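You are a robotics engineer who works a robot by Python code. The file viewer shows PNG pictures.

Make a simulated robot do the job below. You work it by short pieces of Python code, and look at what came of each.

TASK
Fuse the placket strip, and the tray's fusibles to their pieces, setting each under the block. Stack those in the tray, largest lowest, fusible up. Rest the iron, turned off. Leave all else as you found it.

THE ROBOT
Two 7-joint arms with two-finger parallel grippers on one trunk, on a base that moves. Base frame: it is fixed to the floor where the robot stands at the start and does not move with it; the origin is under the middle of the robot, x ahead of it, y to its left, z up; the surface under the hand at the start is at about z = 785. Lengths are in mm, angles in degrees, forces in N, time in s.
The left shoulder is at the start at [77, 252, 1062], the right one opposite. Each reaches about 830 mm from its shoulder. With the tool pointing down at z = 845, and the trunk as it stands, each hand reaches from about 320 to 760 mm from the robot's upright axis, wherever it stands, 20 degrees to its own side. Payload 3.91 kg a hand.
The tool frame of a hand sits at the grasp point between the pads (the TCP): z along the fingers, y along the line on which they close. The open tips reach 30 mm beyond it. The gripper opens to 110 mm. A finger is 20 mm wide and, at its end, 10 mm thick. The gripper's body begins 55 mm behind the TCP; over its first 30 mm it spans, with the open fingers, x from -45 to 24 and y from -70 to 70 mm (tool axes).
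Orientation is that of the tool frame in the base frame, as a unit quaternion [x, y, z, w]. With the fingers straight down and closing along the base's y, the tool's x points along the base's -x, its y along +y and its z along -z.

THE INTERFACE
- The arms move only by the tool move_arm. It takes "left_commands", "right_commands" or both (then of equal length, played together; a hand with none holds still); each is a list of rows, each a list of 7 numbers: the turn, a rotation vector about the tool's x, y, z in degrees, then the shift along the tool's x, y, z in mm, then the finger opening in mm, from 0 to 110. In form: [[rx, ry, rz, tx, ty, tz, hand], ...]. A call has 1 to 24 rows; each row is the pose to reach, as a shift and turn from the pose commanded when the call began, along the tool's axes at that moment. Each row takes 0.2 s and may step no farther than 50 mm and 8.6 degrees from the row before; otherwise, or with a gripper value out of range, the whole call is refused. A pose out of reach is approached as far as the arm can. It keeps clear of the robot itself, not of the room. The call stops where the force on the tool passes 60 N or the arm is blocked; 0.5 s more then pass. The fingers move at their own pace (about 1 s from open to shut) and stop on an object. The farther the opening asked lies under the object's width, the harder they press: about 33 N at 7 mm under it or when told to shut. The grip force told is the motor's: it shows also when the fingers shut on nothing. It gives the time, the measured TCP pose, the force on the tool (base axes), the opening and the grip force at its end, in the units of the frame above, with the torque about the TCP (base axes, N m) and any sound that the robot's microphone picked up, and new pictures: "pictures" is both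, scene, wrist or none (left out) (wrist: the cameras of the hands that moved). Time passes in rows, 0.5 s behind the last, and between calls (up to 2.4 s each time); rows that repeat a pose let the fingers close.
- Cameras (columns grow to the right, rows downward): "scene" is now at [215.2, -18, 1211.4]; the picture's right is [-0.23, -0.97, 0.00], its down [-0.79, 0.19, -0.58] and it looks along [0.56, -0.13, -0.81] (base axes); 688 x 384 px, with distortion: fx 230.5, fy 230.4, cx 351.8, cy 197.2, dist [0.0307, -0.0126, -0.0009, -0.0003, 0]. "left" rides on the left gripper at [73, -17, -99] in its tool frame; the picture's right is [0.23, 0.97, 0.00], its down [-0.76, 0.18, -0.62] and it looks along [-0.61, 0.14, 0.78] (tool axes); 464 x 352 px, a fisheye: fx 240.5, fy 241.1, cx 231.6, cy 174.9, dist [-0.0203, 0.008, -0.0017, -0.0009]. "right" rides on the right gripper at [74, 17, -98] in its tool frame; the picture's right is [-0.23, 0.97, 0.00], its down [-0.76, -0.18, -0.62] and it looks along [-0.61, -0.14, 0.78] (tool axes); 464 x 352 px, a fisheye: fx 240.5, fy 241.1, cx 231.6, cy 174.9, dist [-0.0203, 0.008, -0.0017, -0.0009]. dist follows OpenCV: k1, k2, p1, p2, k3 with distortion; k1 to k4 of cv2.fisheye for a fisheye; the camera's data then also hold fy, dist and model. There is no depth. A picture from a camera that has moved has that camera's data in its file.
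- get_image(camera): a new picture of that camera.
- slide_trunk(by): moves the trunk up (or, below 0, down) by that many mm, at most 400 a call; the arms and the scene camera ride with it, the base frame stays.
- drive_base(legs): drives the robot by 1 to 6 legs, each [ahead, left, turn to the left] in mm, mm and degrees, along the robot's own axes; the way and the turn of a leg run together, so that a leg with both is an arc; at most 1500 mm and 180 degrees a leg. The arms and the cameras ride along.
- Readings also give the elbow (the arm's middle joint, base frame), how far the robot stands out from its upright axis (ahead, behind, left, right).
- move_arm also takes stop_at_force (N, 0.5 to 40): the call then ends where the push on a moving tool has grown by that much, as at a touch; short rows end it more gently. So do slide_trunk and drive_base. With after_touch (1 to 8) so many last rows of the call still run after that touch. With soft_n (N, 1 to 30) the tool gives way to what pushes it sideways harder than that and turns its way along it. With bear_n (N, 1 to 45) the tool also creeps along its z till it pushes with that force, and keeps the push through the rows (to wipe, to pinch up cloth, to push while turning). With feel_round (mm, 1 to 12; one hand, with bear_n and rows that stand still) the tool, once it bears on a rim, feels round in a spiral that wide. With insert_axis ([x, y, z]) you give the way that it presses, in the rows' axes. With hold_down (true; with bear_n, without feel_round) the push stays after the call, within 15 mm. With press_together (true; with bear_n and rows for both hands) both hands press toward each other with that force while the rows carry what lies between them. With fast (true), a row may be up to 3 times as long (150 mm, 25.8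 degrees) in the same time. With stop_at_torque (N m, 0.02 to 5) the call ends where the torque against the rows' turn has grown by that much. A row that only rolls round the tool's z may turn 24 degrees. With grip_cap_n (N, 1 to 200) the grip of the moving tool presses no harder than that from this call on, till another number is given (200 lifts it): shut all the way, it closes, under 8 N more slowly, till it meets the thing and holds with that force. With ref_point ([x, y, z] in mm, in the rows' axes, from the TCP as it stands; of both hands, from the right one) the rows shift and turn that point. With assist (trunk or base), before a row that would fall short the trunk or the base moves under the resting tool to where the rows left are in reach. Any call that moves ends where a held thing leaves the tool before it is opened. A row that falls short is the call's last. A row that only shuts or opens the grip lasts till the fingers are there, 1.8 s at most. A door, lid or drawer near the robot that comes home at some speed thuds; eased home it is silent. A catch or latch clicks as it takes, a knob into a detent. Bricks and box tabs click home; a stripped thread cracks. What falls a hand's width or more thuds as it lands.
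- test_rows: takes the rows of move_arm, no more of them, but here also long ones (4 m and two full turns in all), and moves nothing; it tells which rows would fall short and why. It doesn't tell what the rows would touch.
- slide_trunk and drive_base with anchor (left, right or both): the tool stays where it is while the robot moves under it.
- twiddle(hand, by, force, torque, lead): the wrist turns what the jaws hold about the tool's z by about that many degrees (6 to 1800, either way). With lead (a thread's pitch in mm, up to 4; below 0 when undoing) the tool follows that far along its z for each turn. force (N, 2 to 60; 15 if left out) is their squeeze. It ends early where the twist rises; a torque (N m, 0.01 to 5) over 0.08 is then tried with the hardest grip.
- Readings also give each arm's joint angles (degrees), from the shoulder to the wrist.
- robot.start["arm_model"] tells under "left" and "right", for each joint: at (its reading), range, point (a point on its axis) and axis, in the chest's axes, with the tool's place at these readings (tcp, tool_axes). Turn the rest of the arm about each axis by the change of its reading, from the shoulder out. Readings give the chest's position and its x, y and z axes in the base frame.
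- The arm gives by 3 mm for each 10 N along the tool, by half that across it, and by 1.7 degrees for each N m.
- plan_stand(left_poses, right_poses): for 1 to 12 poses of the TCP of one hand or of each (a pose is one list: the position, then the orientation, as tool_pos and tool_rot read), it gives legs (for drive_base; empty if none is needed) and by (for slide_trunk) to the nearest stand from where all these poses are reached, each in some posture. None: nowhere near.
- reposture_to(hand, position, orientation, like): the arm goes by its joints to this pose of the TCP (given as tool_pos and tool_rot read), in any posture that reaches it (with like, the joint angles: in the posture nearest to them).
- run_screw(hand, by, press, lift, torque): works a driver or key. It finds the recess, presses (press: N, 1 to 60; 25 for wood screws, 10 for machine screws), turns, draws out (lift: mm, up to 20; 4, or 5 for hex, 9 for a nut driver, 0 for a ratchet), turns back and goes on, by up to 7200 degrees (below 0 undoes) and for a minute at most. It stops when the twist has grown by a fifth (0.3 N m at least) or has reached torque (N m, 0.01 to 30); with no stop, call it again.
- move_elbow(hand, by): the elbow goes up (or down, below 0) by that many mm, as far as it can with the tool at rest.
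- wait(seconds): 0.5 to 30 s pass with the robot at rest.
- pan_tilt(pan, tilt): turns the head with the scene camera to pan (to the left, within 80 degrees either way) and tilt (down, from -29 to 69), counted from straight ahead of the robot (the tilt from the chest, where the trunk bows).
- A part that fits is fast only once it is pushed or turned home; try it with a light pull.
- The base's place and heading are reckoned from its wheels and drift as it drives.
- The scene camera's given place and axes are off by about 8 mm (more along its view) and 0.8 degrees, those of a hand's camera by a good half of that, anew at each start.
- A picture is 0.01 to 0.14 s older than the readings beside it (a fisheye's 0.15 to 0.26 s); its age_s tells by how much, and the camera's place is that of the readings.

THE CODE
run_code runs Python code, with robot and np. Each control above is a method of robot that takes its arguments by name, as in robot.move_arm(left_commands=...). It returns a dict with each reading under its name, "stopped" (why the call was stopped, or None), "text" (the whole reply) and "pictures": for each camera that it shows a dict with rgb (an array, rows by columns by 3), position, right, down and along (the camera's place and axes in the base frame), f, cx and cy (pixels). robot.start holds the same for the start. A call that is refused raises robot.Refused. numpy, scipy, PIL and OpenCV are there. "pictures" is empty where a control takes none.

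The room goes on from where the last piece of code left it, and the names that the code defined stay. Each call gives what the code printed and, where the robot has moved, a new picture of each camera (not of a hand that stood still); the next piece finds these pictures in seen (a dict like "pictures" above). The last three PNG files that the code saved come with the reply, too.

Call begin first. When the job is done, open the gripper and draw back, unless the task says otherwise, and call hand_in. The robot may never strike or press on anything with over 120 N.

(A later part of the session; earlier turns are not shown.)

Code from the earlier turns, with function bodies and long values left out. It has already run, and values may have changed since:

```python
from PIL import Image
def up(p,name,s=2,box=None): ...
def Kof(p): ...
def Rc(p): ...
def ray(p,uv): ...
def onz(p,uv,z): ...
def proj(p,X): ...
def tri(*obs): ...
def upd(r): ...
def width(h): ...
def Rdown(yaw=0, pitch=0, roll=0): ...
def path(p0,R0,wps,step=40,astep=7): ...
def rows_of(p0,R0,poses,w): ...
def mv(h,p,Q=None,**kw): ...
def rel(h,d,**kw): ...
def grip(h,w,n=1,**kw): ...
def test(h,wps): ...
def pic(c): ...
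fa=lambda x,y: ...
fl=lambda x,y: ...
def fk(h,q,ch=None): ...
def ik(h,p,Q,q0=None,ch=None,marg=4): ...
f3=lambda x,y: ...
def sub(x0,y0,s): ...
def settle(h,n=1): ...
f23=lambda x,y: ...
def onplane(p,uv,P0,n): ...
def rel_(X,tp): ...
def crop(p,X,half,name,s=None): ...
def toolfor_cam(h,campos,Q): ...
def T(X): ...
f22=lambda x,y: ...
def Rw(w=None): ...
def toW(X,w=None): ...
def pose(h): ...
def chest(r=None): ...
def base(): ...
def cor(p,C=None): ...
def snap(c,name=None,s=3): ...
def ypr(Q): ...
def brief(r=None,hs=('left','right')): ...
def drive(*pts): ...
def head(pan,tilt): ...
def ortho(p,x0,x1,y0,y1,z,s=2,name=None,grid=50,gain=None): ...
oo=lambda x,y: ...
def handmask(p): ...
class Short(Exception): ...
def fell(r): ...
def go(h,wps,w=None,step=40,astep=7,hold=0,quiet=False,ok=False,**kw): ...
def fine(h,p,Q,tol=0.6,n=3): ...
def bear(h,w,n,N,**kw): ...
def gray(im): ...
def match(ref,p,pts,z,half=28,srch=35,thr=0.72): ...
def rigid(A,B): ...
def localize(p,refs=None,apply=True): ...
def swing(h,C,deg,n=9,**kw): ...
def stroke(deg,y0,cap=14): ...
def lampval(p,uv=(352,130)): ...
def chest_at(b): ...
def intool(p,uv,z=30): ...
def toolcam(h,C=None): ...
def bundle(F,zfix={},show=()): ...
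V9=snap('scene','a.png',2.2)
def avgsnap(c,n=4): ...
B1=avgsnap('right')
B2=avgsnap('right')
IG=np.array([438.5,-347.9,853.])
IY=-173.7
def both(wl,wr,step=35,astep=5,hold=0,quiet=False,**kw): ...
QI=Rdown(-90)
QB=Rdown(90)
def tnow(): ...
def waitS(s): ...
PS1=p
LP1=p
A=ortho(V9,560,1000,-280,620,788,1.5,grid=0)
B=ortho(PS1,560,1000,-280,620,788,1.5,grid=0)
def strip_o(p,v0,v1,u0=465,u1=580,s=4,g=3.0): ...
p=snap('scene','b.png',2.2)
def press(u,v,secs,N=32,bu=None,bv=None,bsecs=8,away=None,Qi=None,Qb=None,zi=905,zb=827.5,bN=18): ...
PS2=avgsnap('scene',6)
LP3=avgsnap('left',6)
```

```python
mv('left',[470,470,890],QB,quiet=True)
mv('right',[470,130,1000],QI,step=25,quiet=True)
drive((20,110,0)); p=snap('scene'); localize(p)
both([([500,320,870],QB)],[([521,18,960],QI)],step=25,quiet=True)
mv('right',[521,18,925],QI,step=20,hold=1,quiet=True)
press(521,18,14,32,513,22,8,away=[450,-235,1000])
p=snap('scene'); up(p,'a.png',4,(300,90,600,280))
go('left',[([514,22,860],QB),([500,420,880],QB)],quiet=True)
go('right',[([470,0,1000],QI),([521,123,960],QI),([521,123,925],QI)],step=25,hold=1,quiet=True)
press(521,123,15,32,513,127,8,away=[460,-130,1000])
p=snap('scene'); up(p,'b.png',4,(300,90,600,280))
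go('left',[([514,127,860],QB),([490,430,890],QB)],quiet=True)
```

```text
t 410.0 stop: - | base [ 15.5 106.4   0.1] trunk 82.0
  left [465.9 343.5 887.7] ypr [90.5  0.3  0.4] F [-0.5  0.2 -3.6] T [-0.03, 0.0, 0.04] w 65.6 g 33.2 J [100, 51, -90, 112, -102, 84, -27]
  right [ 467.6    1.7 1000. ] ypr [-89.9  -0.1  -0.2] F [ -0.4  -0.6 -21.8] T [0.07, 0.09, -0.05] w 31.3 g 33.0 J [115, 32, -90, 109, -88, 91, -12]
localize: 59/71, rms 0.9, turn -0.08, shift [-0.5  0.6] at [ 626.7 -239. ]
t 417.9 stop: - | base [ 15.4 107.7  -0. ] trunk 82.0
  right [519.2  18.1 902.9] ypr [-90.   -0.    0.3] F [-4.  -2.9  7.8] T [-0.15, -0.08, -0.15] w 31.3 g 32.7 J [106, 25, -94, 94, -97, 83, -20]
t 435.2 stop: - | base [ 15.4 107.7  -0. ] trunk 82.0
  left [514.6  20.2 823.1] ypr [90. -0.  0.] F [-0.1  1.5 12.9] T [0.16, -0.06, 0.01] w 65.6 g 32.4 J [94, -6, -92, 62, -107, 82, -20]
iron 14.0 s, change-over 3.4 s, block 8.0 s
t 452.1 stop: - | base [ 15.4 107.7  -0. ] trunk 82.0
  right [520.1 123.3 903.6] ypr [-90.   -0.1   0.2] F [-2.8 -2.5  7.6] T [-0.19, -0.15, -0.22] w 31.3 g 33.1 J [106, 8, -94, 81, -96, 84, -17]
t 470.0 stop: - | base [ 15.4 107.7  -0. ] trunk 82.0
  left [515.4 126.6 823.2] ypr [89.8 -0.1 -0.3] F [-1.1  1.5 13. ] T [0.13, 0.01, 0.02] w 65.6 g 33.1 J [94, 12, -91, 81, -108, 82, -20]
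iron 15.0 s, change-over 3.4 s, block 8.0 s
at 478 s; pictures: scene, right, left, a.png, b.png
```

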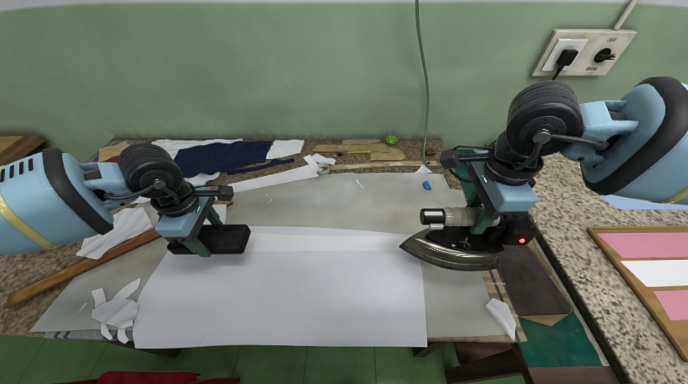

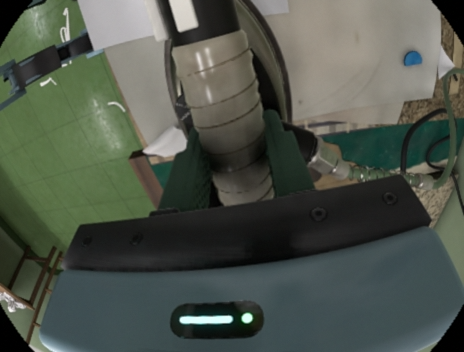

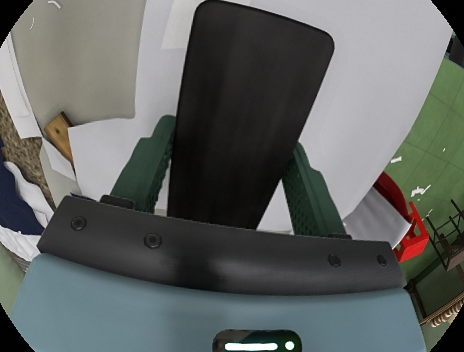

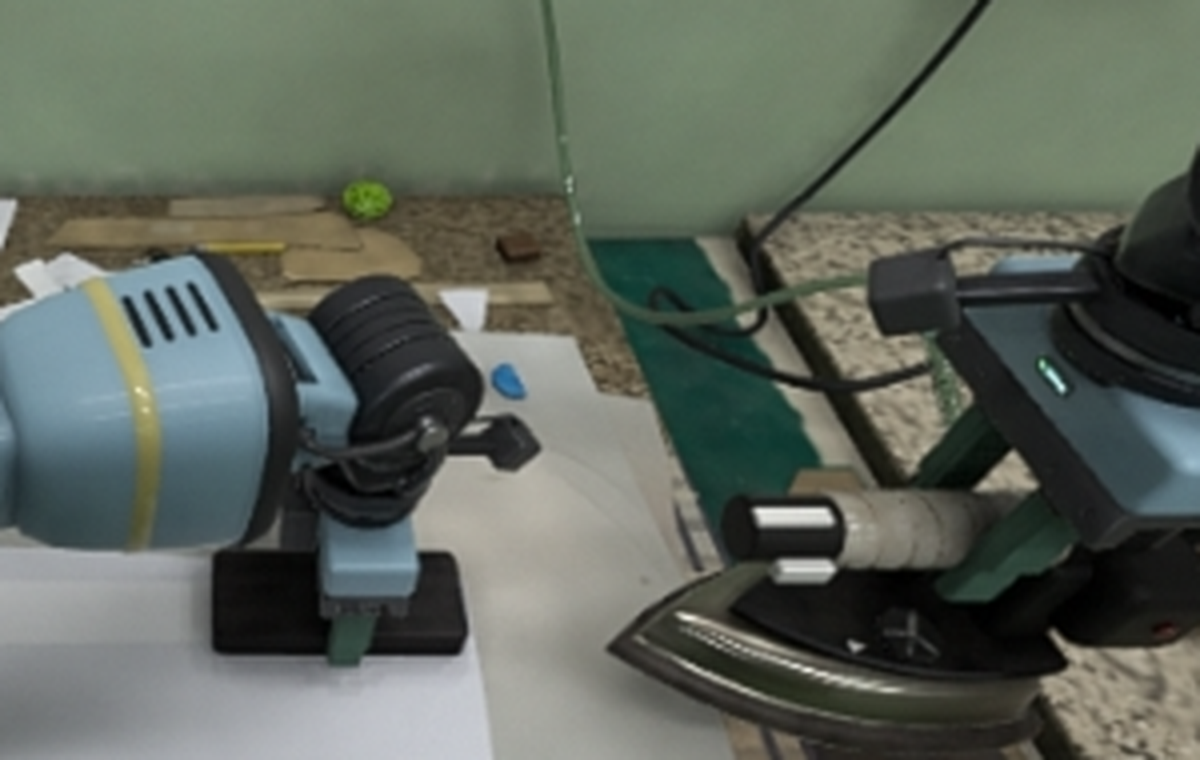

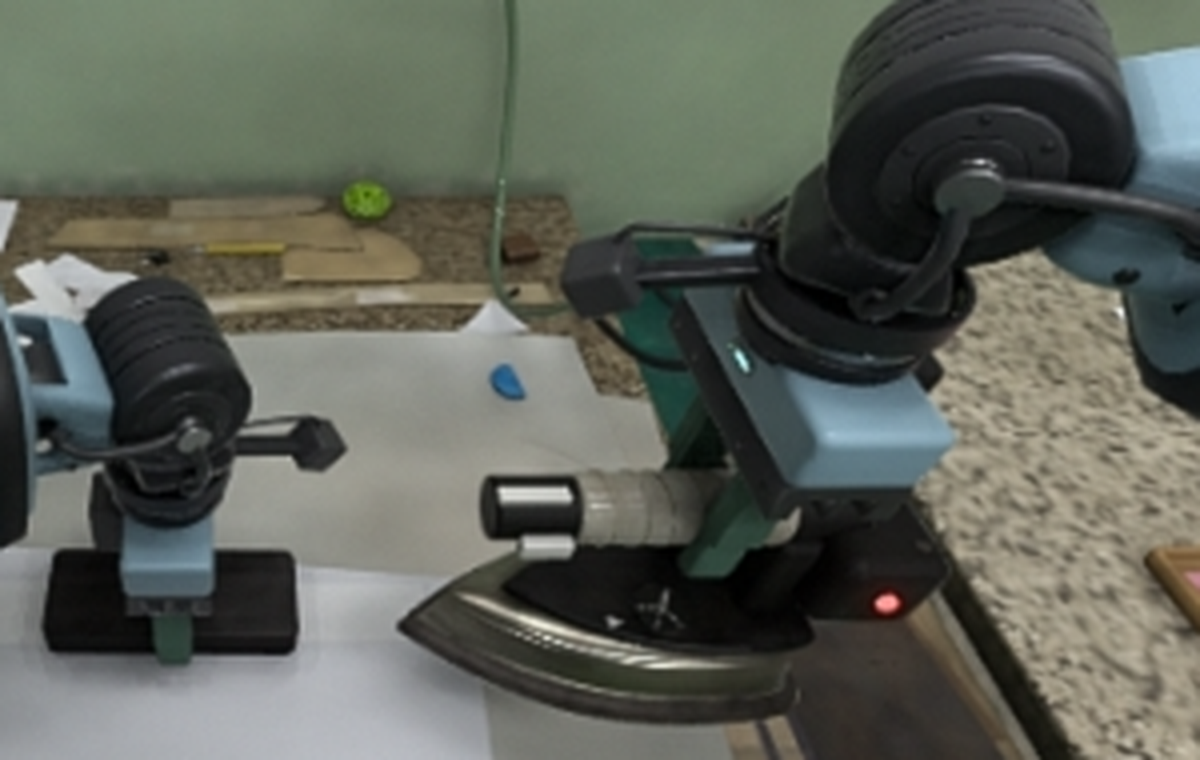

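```python
p=snap('scene'); A=ortho(V9,700,960,-260,-20,788,2.6,grid=20); B=ortho(p,700,960,-260,-20,788,2.6,grid=20); Image.fromarray(np.hstack([A,B])).save('c.png')
go('right',[([420,-110,1060],QI),([420,100,1060],QI)],step=25,quiet=True)
drive((20,235,0)); p=snap('scene'); localize(p)
both([([490,530,880],QB)],[([521,228,1040],QI)],step=25,quiet=True)
mv('right',[521,228,925],QI,step=20,hold=1,quiet=True)
press(521,228,15,32,513,232,8,away=[440,-10,1040])
p=snap('scene'); up(p,'a.png',4,(300,90,600,280))
go('left',[([514,232,860],QB),([490,630,890],QB)],quiet=True)
go('right',[([450,200,1040],QI),([524,333,980],QI),([524,333,925],QI)],step=25,hold=1,quiet=True)
press(524,333,12,32,516,330,9,away=[440,90,1040])
go('left',[([517,330,860],QB),([470,600,920],QB)],quiet=True)
p=snap('scene','b.png',2.2)
```

```text
t 483.0 stop: - | base [ 23.2 236.9   0.4] trunk 80.0
  left [488.2 563.9 880.6] ypr [90.5 -0.2  0.1] F [-0.   0.8 -2.6] T [0.0, -0.01, -0.04] w 65.6 g 32.6 J [95, 60, -85, 106, -101, 82, -43]
  right [ 422.8  231.1 1059.1] ypr [-90.    0.2  -0.1] F [  0.8  -1.3 -21. ] T [-0.0, 0.04, -0.16] w 31.3 g 32.7 J [121, 16, -86, 107, -80, 94, 2]
localize: 78/85, rms 1.0, turn -0.15, shift [-0.7 -2.7] at [ 632.3 -208.6]
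t 491.8 stop: - | base [ 23.7 235.9   0.2] trunk 80.0
  right [520.  228.4 906.3] ypr [-90.   -0.6   0.5] F [-3.6 -2.6  7.9] T [-0.04, -0.26, -0.24] w 31.3 g 32.9 J [106, 13, -95, 86, -96, 82, -16]
t 509.6 stop: - | base [ 23.7 236.    0.2] trunk 80.0
  left [513.8 232.  822.8] ypr [90.   0.  -0.2] F [-1.6  2.1 12.9] T [0.09, 0.01, -0.02] w 65.6 g 33.5 J [92, 9, -89, 79, -110, 84, -19]
iron 15.0 s, change-over 3.2 s, block 8.0 s
t 526.4 stop: - | base [ 23.7 235.9   0.2] trunk 80.0
  right [524.6 331.3 904.4] ypr [-90.3  -0.7   0.4] F [-0.6 -4.2  8. ] T [0.05, -0.29, -0.3] w 31.3 g 32.8 J [106, -6, -96, 66, -94, 82, -18]
t 540.9 stop: - | base [ 23.7 235.9   0.2] trunk 80.0
  left [516.1 331.  823.4] ypr [90.  -0.  -0.3] F [-1.8  2.  12.7] T [0.07, 0.04, 0.01] w 65.6 g 32.7 J [92, 24, -88, 90, -110, 83, -23]
iron 12.0 s, change-over 2.8 s, block 9.0 s
at 549 s; pictures: scene, right, left, c.png, a.png, b.png
```

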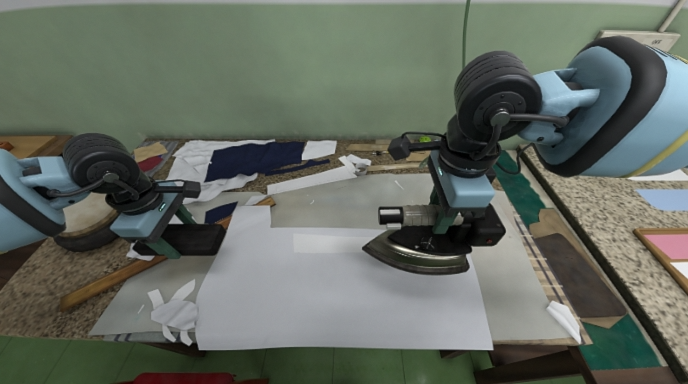

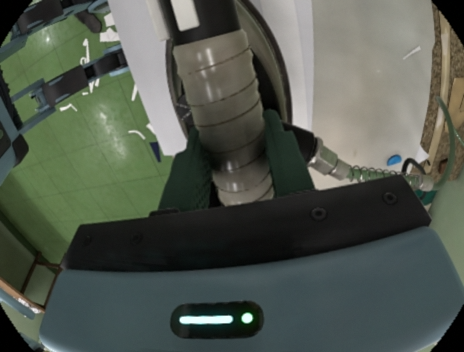

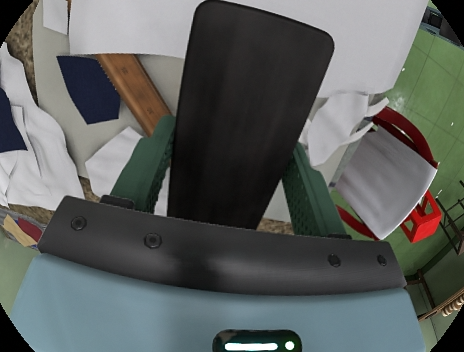

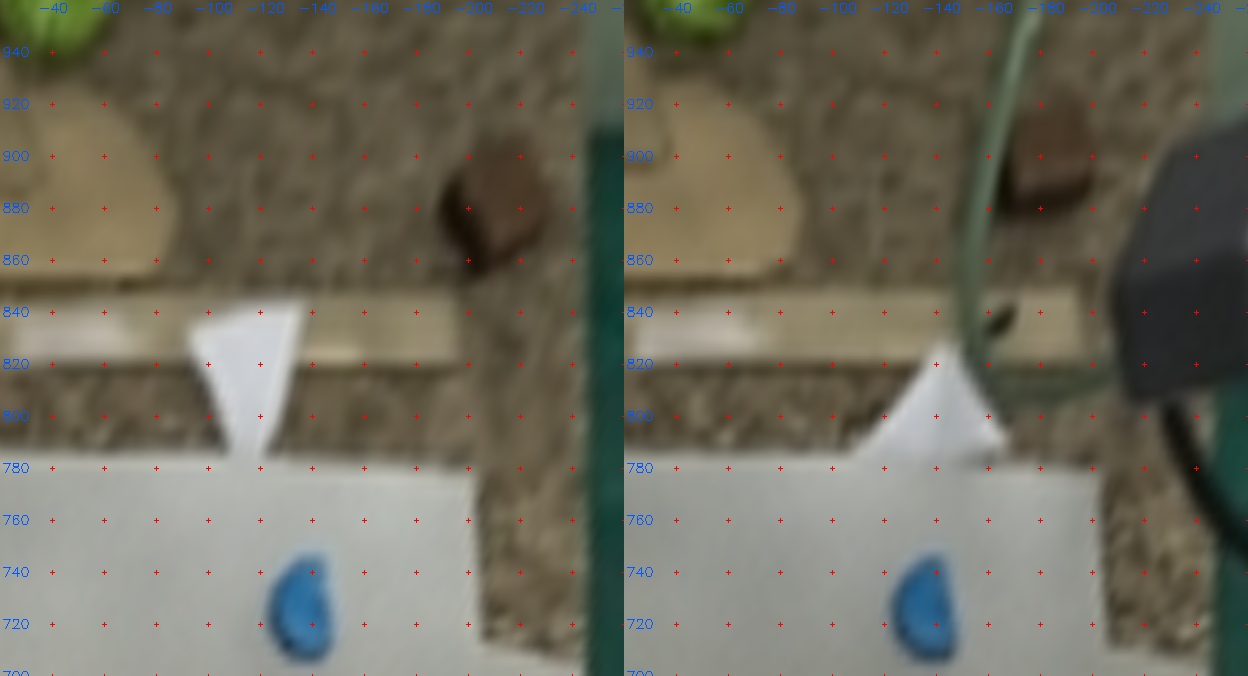

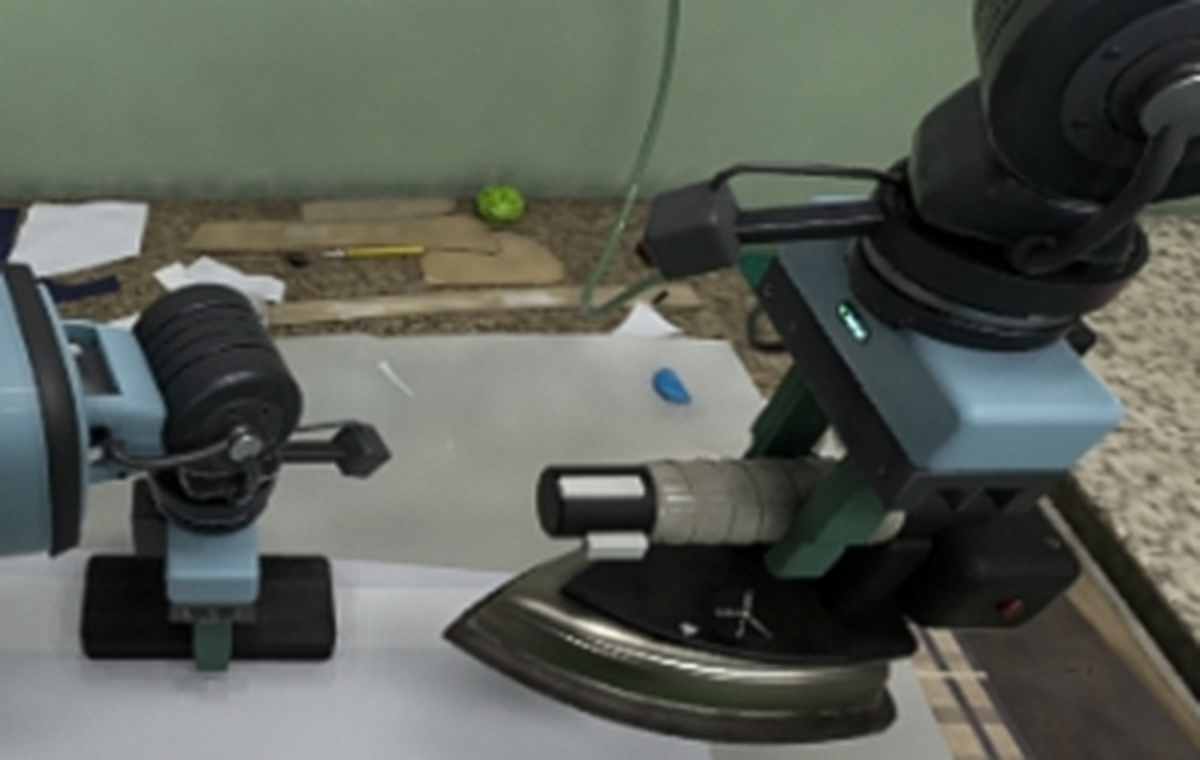

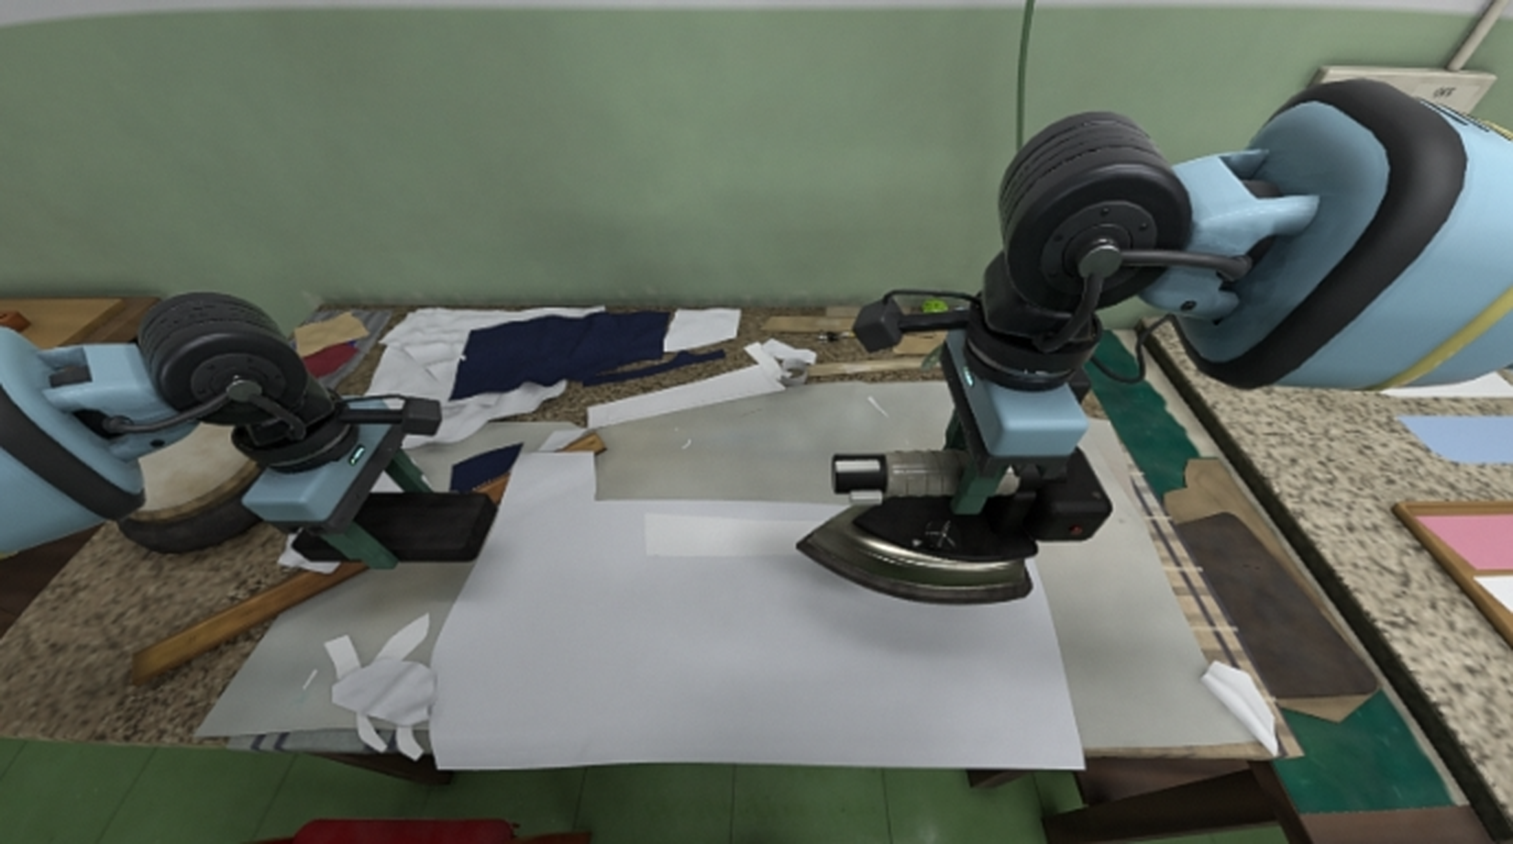

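```python
mv('right',[400,90,1070],QI,step=25,quiet=True)
drive((20,60,0)); p=snap('scene'); localize(p)
def rest_iron(release=True):
    go('right',[([438,-348,980],Rdown(IY)),([438.5,-347.9,875],Rdown(IY))],step=25,astep=4,hold=1,quiet=True)
    fine('right',[438.5,-347.9,868],Rdown(IY),tol=1.5,n=1)
    r=mv('right',[438.5,-347.9,845],Rdown(IY),stop_at_force=16)
    bear('right',0,5,10)
    if release:
        grip('right',56,2); global IG; IG=pose('right')[0].copy()
        rel('right',[0,0,90],quiet=True)
mv('right',[400,-220,1060],Rdown(-135),step=25,astep=4,quiet=True)
rest_iron()
p=snap('right','a.png'); q=snap('scene','b.png',2.2)
```

```text
t 553.0 stop: - | base [18.4 57.2  0.3] trunk 82.0
  left [464.  417.5 914.7] ypr [90.  -0.   0.3] F [-0.4 -0.1 -4.6] T [0.0, -0.01, 0.01] w 65.6 g 32.8 J [96, 68, -81, 111, -98, 86, -47]
  right [ 395.7  -90.1 1070.5] ypr [-90.3   0.1  -0.2] F [ -0.9   0.2 -20.8] T [0.11, 0.09, 0.04] w 31.3 g 33.0 J [123, 41, -83, 125, -76, 97, -5]
localize: 65/78, rms 1.0, turn -0.13, shift [ 0.7 -0. ] at [ 663.2 -154.2]
t 560.7 stop: - | base [19.5 58.6  0.2] trunk 82.0
  right [ 438.7 -347.3  868. ] ypr [-173.9    0.3    0. ] F [  0.3   1.3 -19.9] T [-0.18, -0.05, 0.19] w 31.3 g 33.1 J [105, 74, -100, 111, -99, 74, 32]
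t 562.4 stop: stopped in row 1 (right hand): the force on the tool changed by as much as was asked; the commanded pose now l | base [19.6 58.5  0.2] trunk 85.0
  right [ 440.5 -347.7  856.6] ypr [-174.1    0.1    0.1] F [  0.8   1.9 -19. ] T [-0.21, -0.14, 0.23] w 31.0 g 32.9 J [104, 74, -100, 110, -100, 73, 33]
t 563.5 stop: - | base [19.5 58.6  0.2] trunk 85.0
  right [ 439.9 -347.4  856.4] ypr [-173.7   -0.1    0.1] F [  0.3   2.4 -12.3] T [-0.31, -0.06, 0.13] w 31.0 g 33.1 J [103, 74, -100, 111, -100, 73, 33]
t 566.0 stop: - | base [19.5 58.6  0.2] trunk 85.0
  right [ 440.3 -346.7  858.1] ypr [-173.9    0.    -0.2] F [ 0.1  0.1 -2.4] T [0.0, -0.01, 0.02] w 56.4 g 0.0 J [103, 74, -99, 110, -100, 73, 32]
at 567 s; pictures: scene, right, left, a.png, b.png
```

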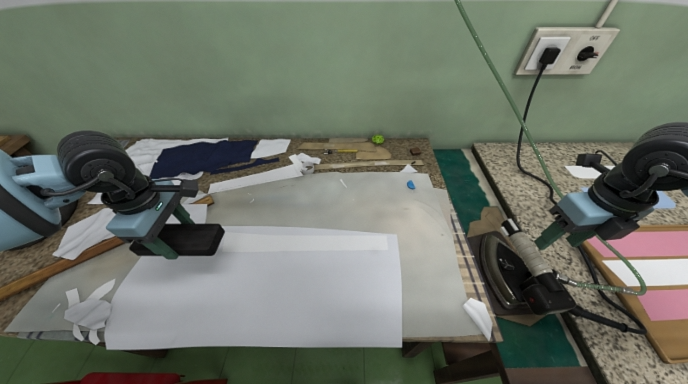

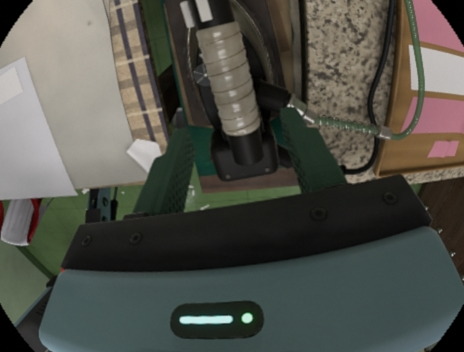

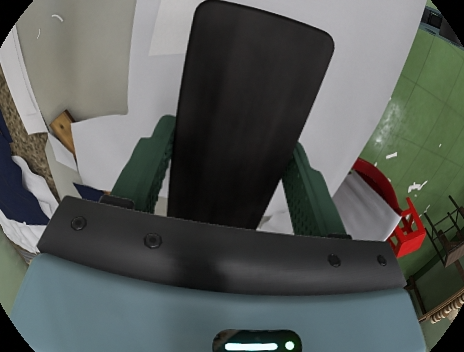

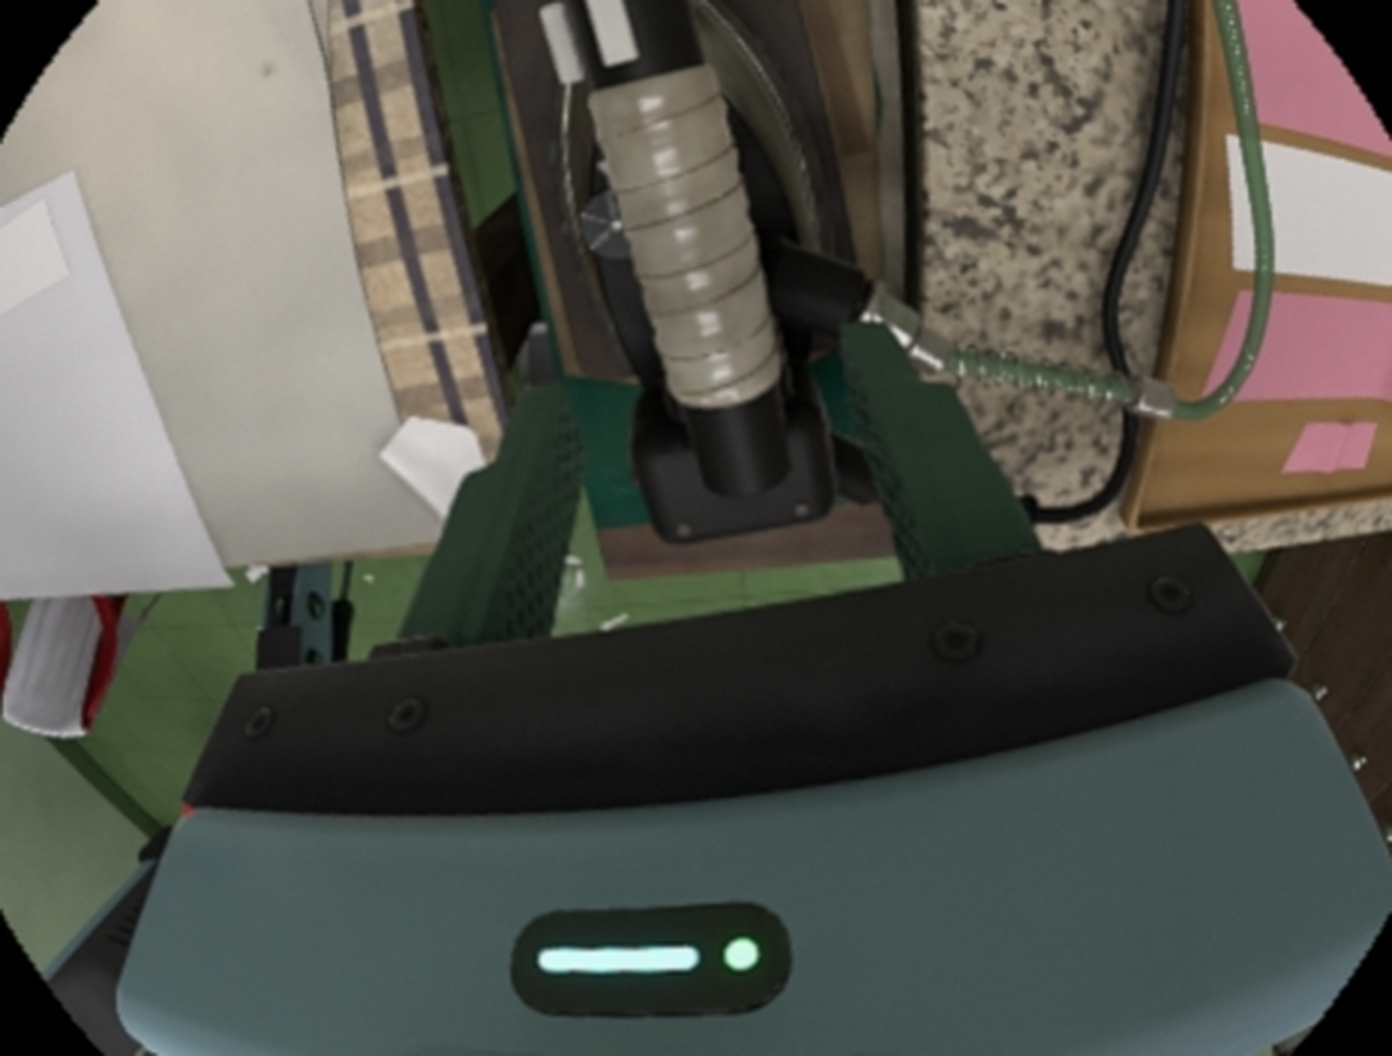

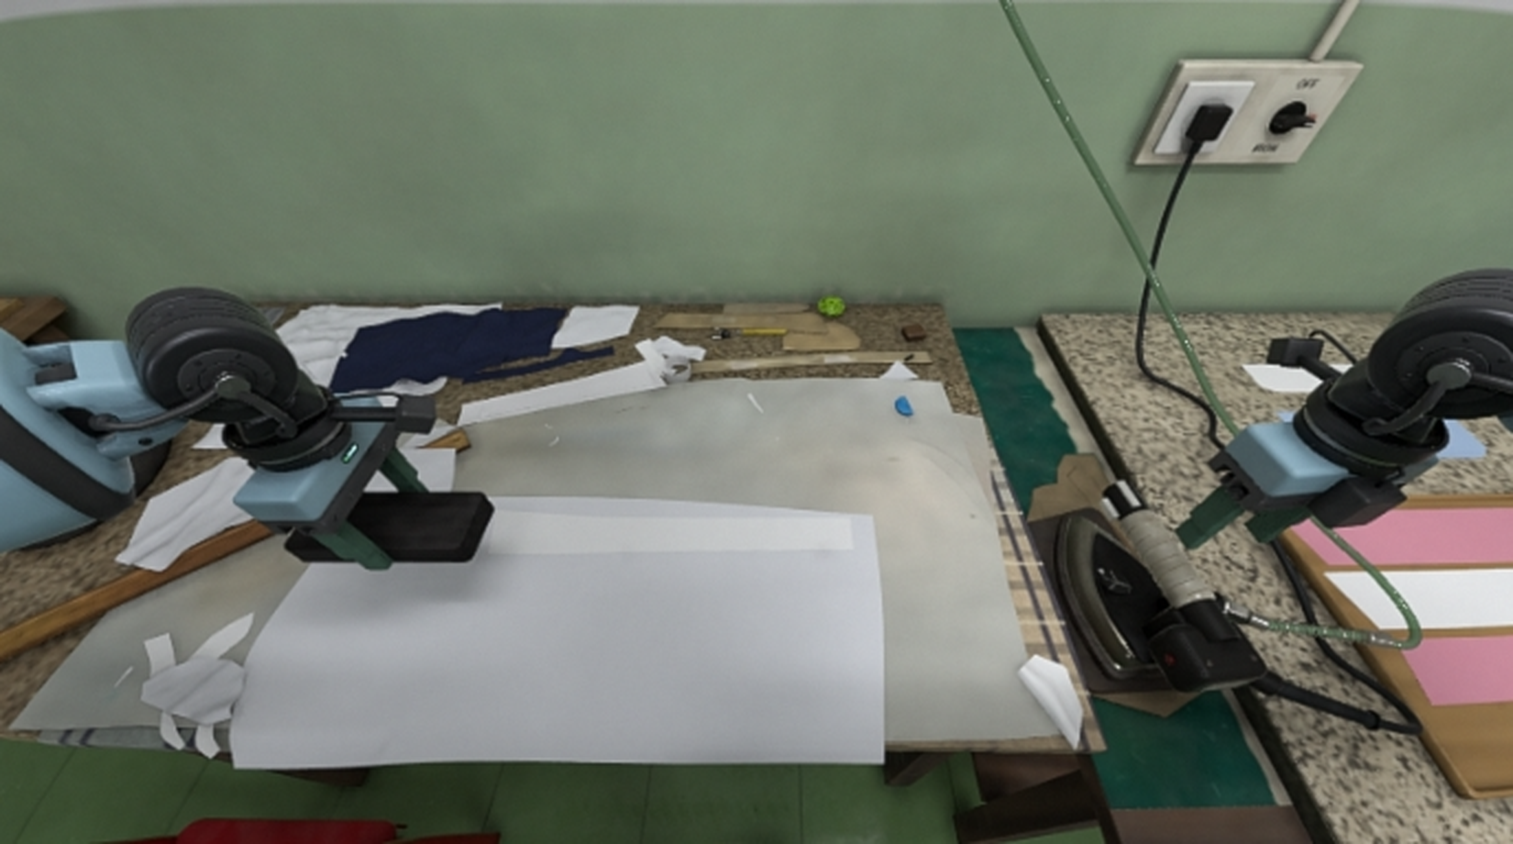

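```python
go('right',[([470,-230,980],Rdown(-90)),([500,-100,950],Rdown(-20)),([535,50,890],Rdown(0))],w=110,hold=2,quiet=True); B3=avgsnap('right')
mv('left',[440,560,960],QB,quiet=True)
mv('right',[535,200,890],Rdown(0),hold=2); B4=avgsnap('right')
Image.fromarray(np.vstack([strip_o(B1,-90,250,s=3.5),strip_o(B3,-90,250,s=3.5),strip_o(B2,100,440,s=3.5),strip_o(B4,100,440,s=3.5)])).save('a.png')
mv('right',[770,-160,930],Rdown(0,20),hold=2); BK1=snap('right','b.png'); ortho(BK1,740,960,-260,-40,788,4.5,'c.png',grid=20)
```

```text
t 577.1 stop: - | base [19.5 58.6  0.2] trunk 85.0
  right [533.6 197.7 892.2] ypr [-0.5 -0.   0.3] F [0.5 1.1 0.6] T [-0.01, 0.02, 0.01] w 110.2 g 0.0 J [105, -17, -94, 47, -95, 83, -115]
  * right hand out of reach, approached as far as the arm can row 4 (row 4: the arm would meet the robot's body; short by 3.0 mm and 0.0 degrees)
t 579.9 stop: - | base [19.5 58.6  0.2] trunk 85.0
  right [ 774.8 -159.4  931.3] ypr [ 0.4 19.9 -0.2] F [ 0.5 -1.1  0.2] T [-0.02, 0.04, -0.03] w 110.2 g 0.0 J [108, 7, -90, 21, -96, 66, -165]
at 580 s; pictures: scene, right, left, a.png, b.png, c.png
```

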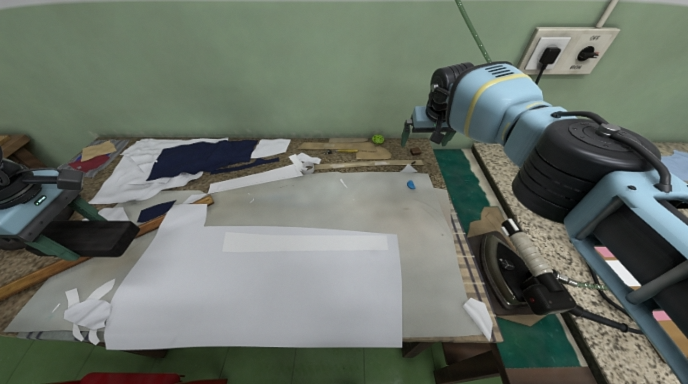

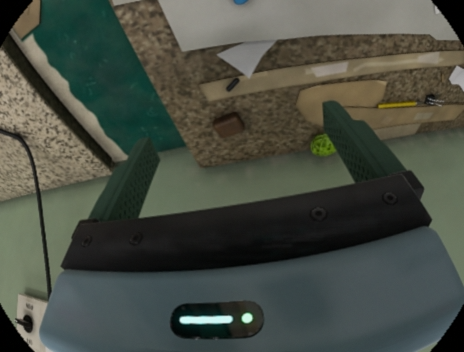

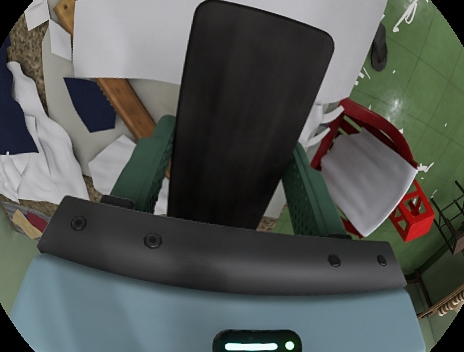

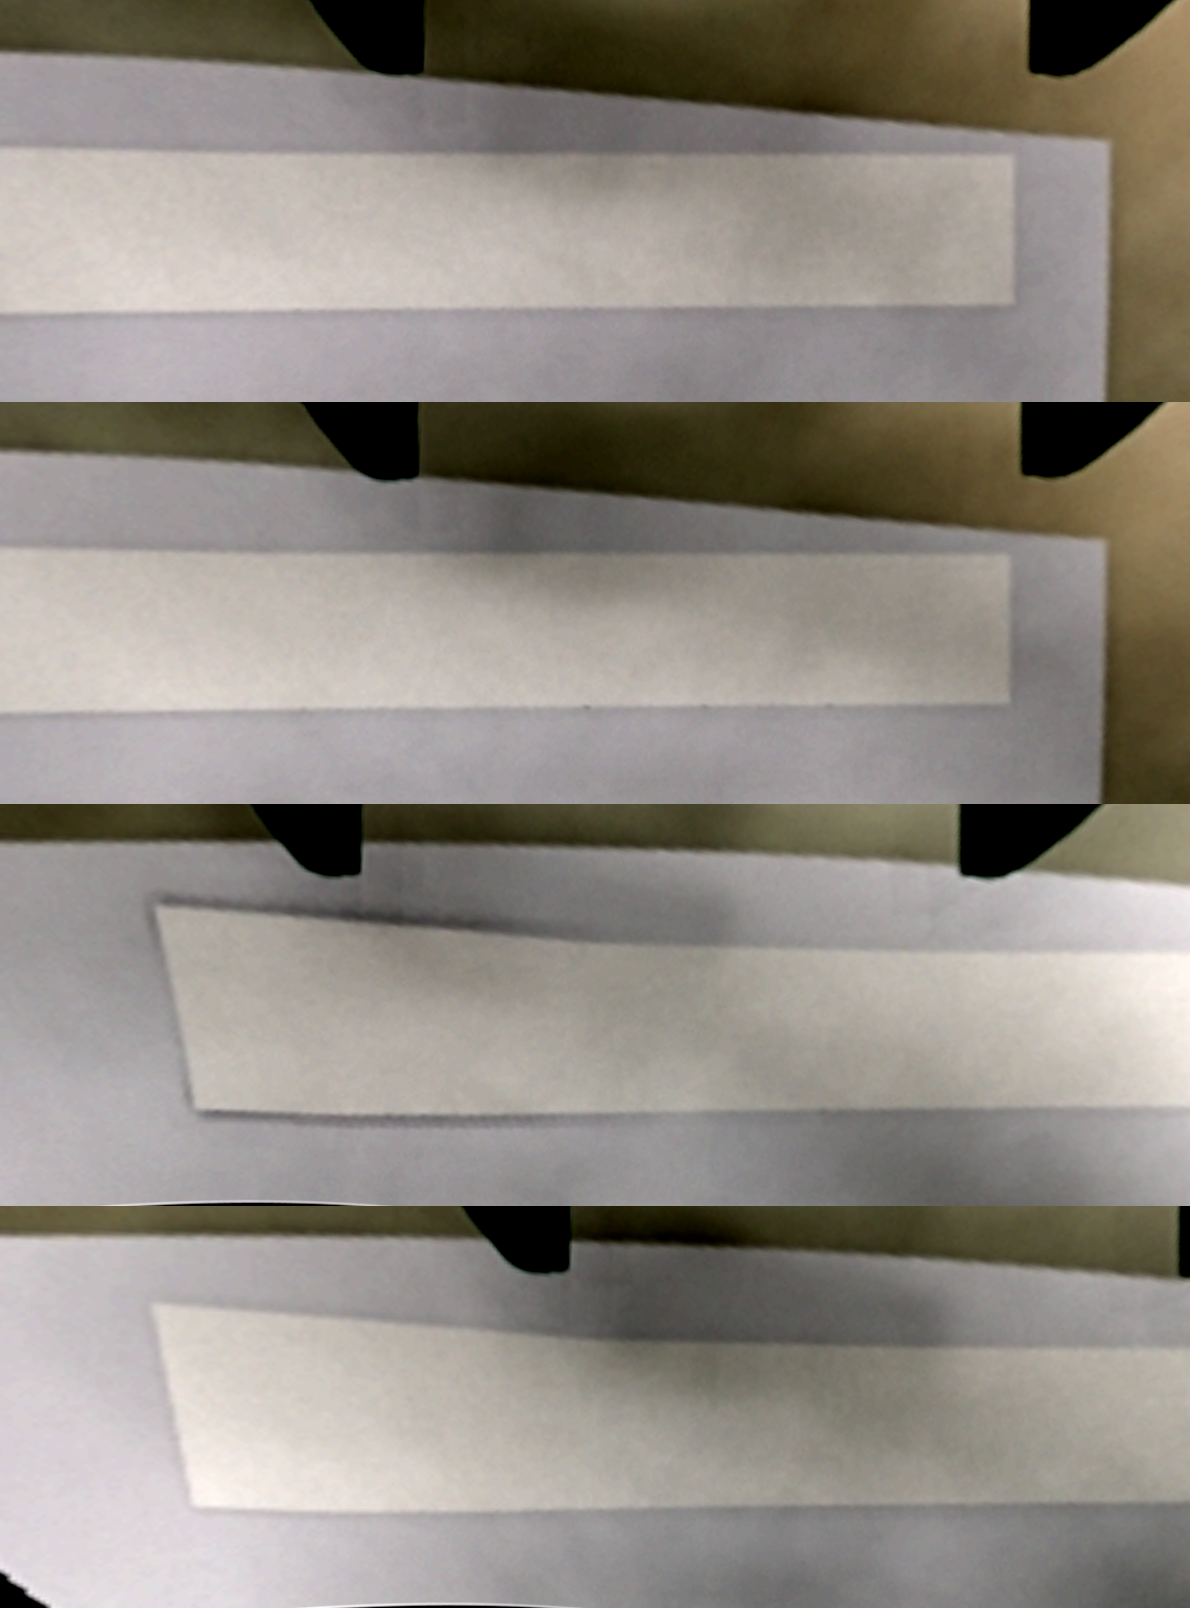

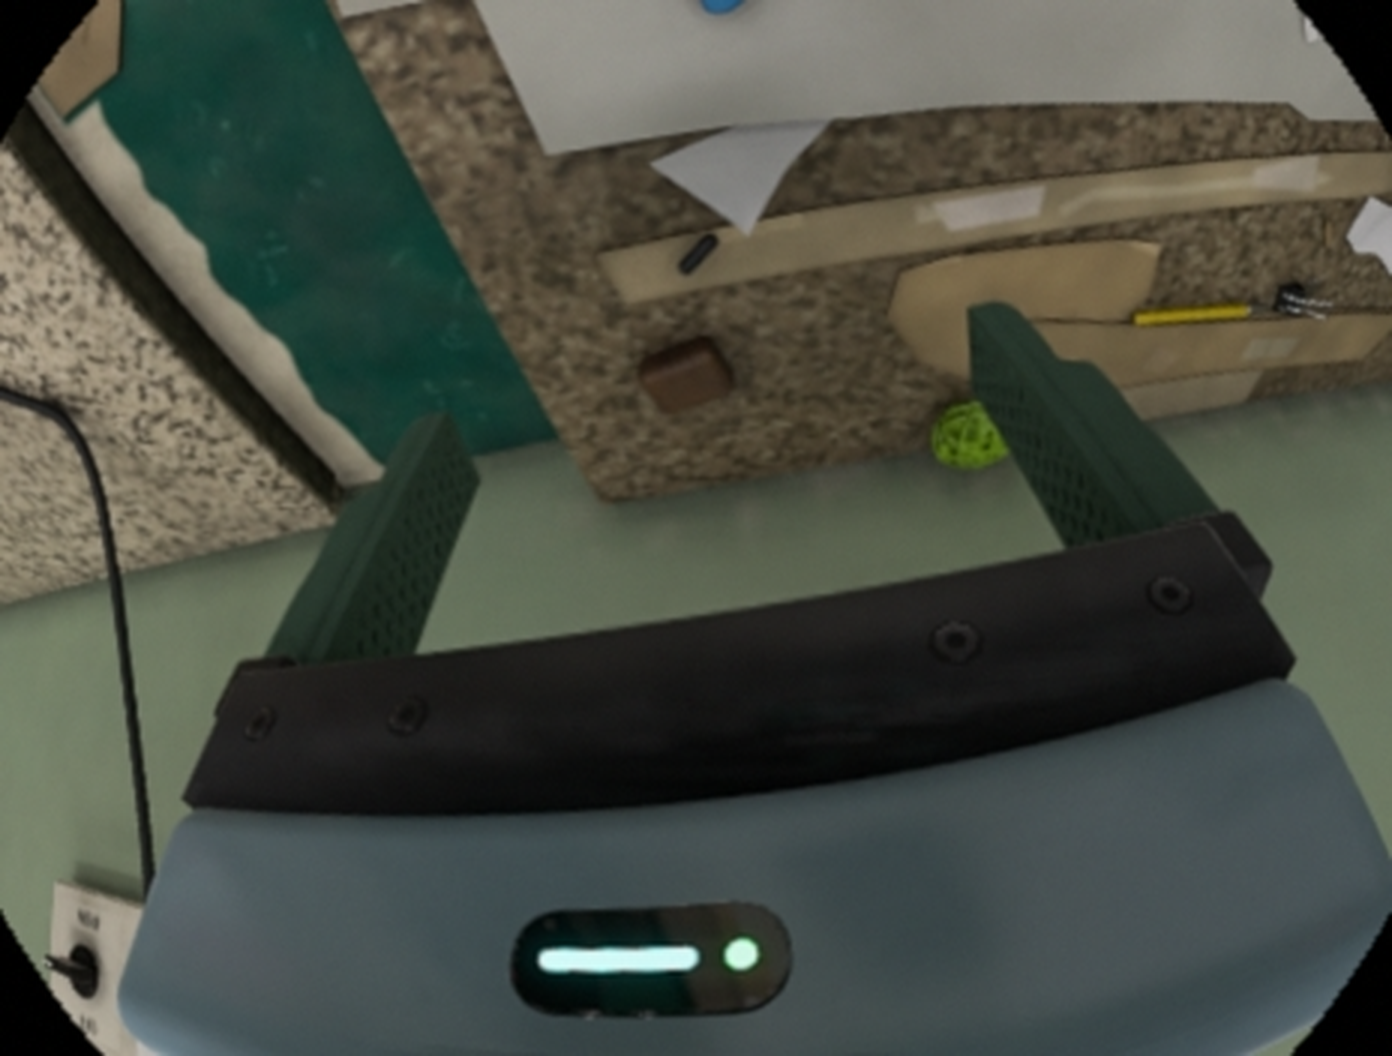

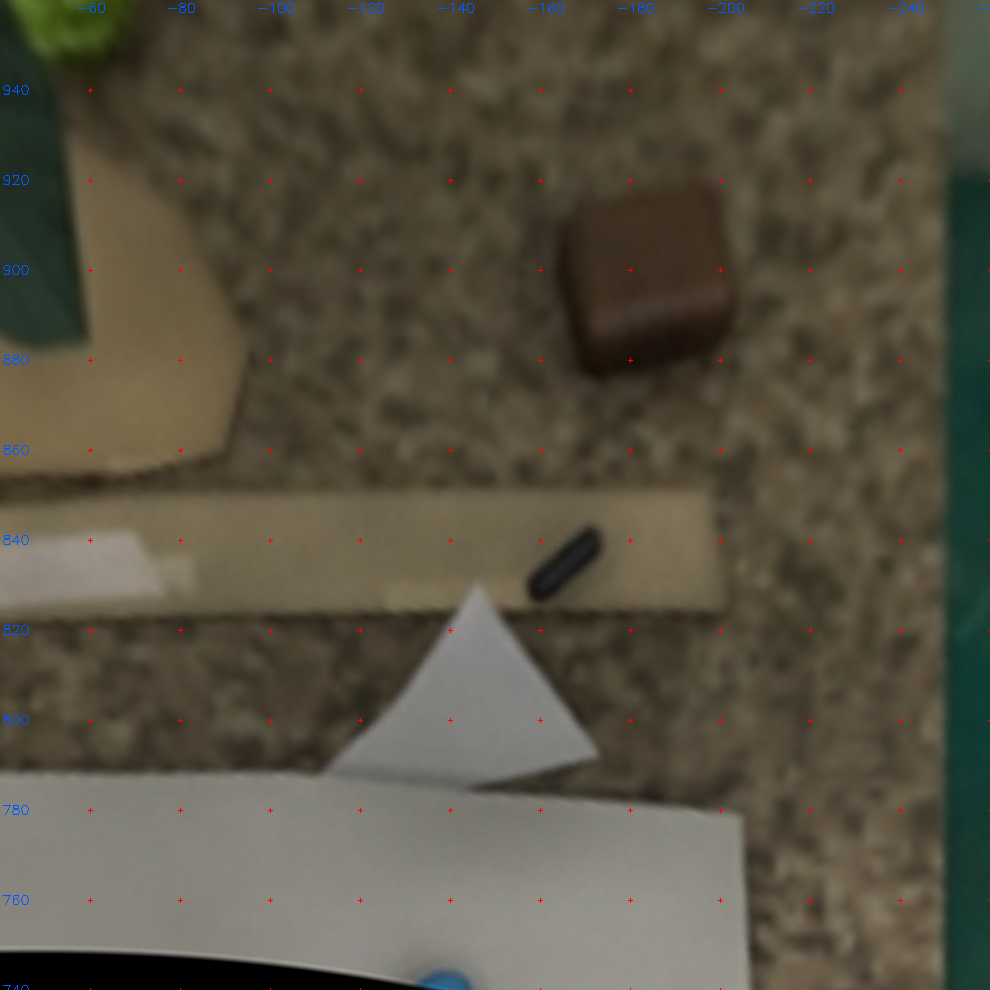

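```python
import inspect
print(pose('left'),pose('right'),base())
```

```text
(array([440.4, 559.4, 959.2]), Rotation.from_matrix(array([[-0., -1.,  0.],
                            [-1.,  0., -0.],
                            [ 0., -0., -1.]]))) (array([ 774.8, -159.4,  931.3]), Rotation.from_matrix(array([[-0.9, -0. ,  0.3],
                            [-0. ,  1. , -0. ],
                            [-0.3, -0. , -0.9]]))) [19.5 58.6  0.2]
at 580 s; pictures: none, as the robot has not moved
```

```python
go('right',[([700,-159,1000],Rdown(0,10)),([440,-170,1020],Rdown(0))],quiet=True)
go('left',[([560,250,940],Rdown(90)),([625,80,880],Rdown(90)),([625,80,840],Rdown(90))],hold=1,quiet=True)
r=mv('left',[625,80,815],Rdown(90),stop_at_force=6)
grip('left',88,2)
BP=pose('left')[0].copy(); print(BP)
rel('left',[0,0,110],quiet=True)
mv('left',[440,230,1020],Rdown(0))
p=snap('scene','a.png',2)
```

```text
t 587.8 stop: stopped in row 1 (left hand): the force on the tool changed by as much as was asked; the commanded pose now li | base [19.6 58.6  0.2] trunk 86.0
  left [627.1  80.3 822.1] ypr [90.4  0.1 -0.2] F [-0.   0.4 -2.4] T [0.01, 0.05, 0.0] w 65.6 g 32.9 J [96, -1, -85, 44, -106, 81, -45]
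t 588.6 stop: - | base [19.5 58.6  0.2] trunk 86.0
  left [627.2  80.3 822.1] ypr [90.4  0.1 -0.2] F [ 0.   0.1 -0.5] T [0.0, 0.03, -0.02] w 87.7 g 0.1 J [96, -1, -85, 44, -106, 81, -45]
[627.2  80.3 822.1]
t 592.8 stop: - | base [19.5 58.6  0.2] trunk 86.0
  left [ 440.5  234.1 1019.7] ypr [-0.5 -0.3 -0.2] F [-1.  -0.2  0.1] T [-0.01, 0.02, -0.01] w 87.7 g 0.1 J [108, 44, -76, 119, -88, 101, -106]
at 593 s; pictures: scene, right, left, a.png
```

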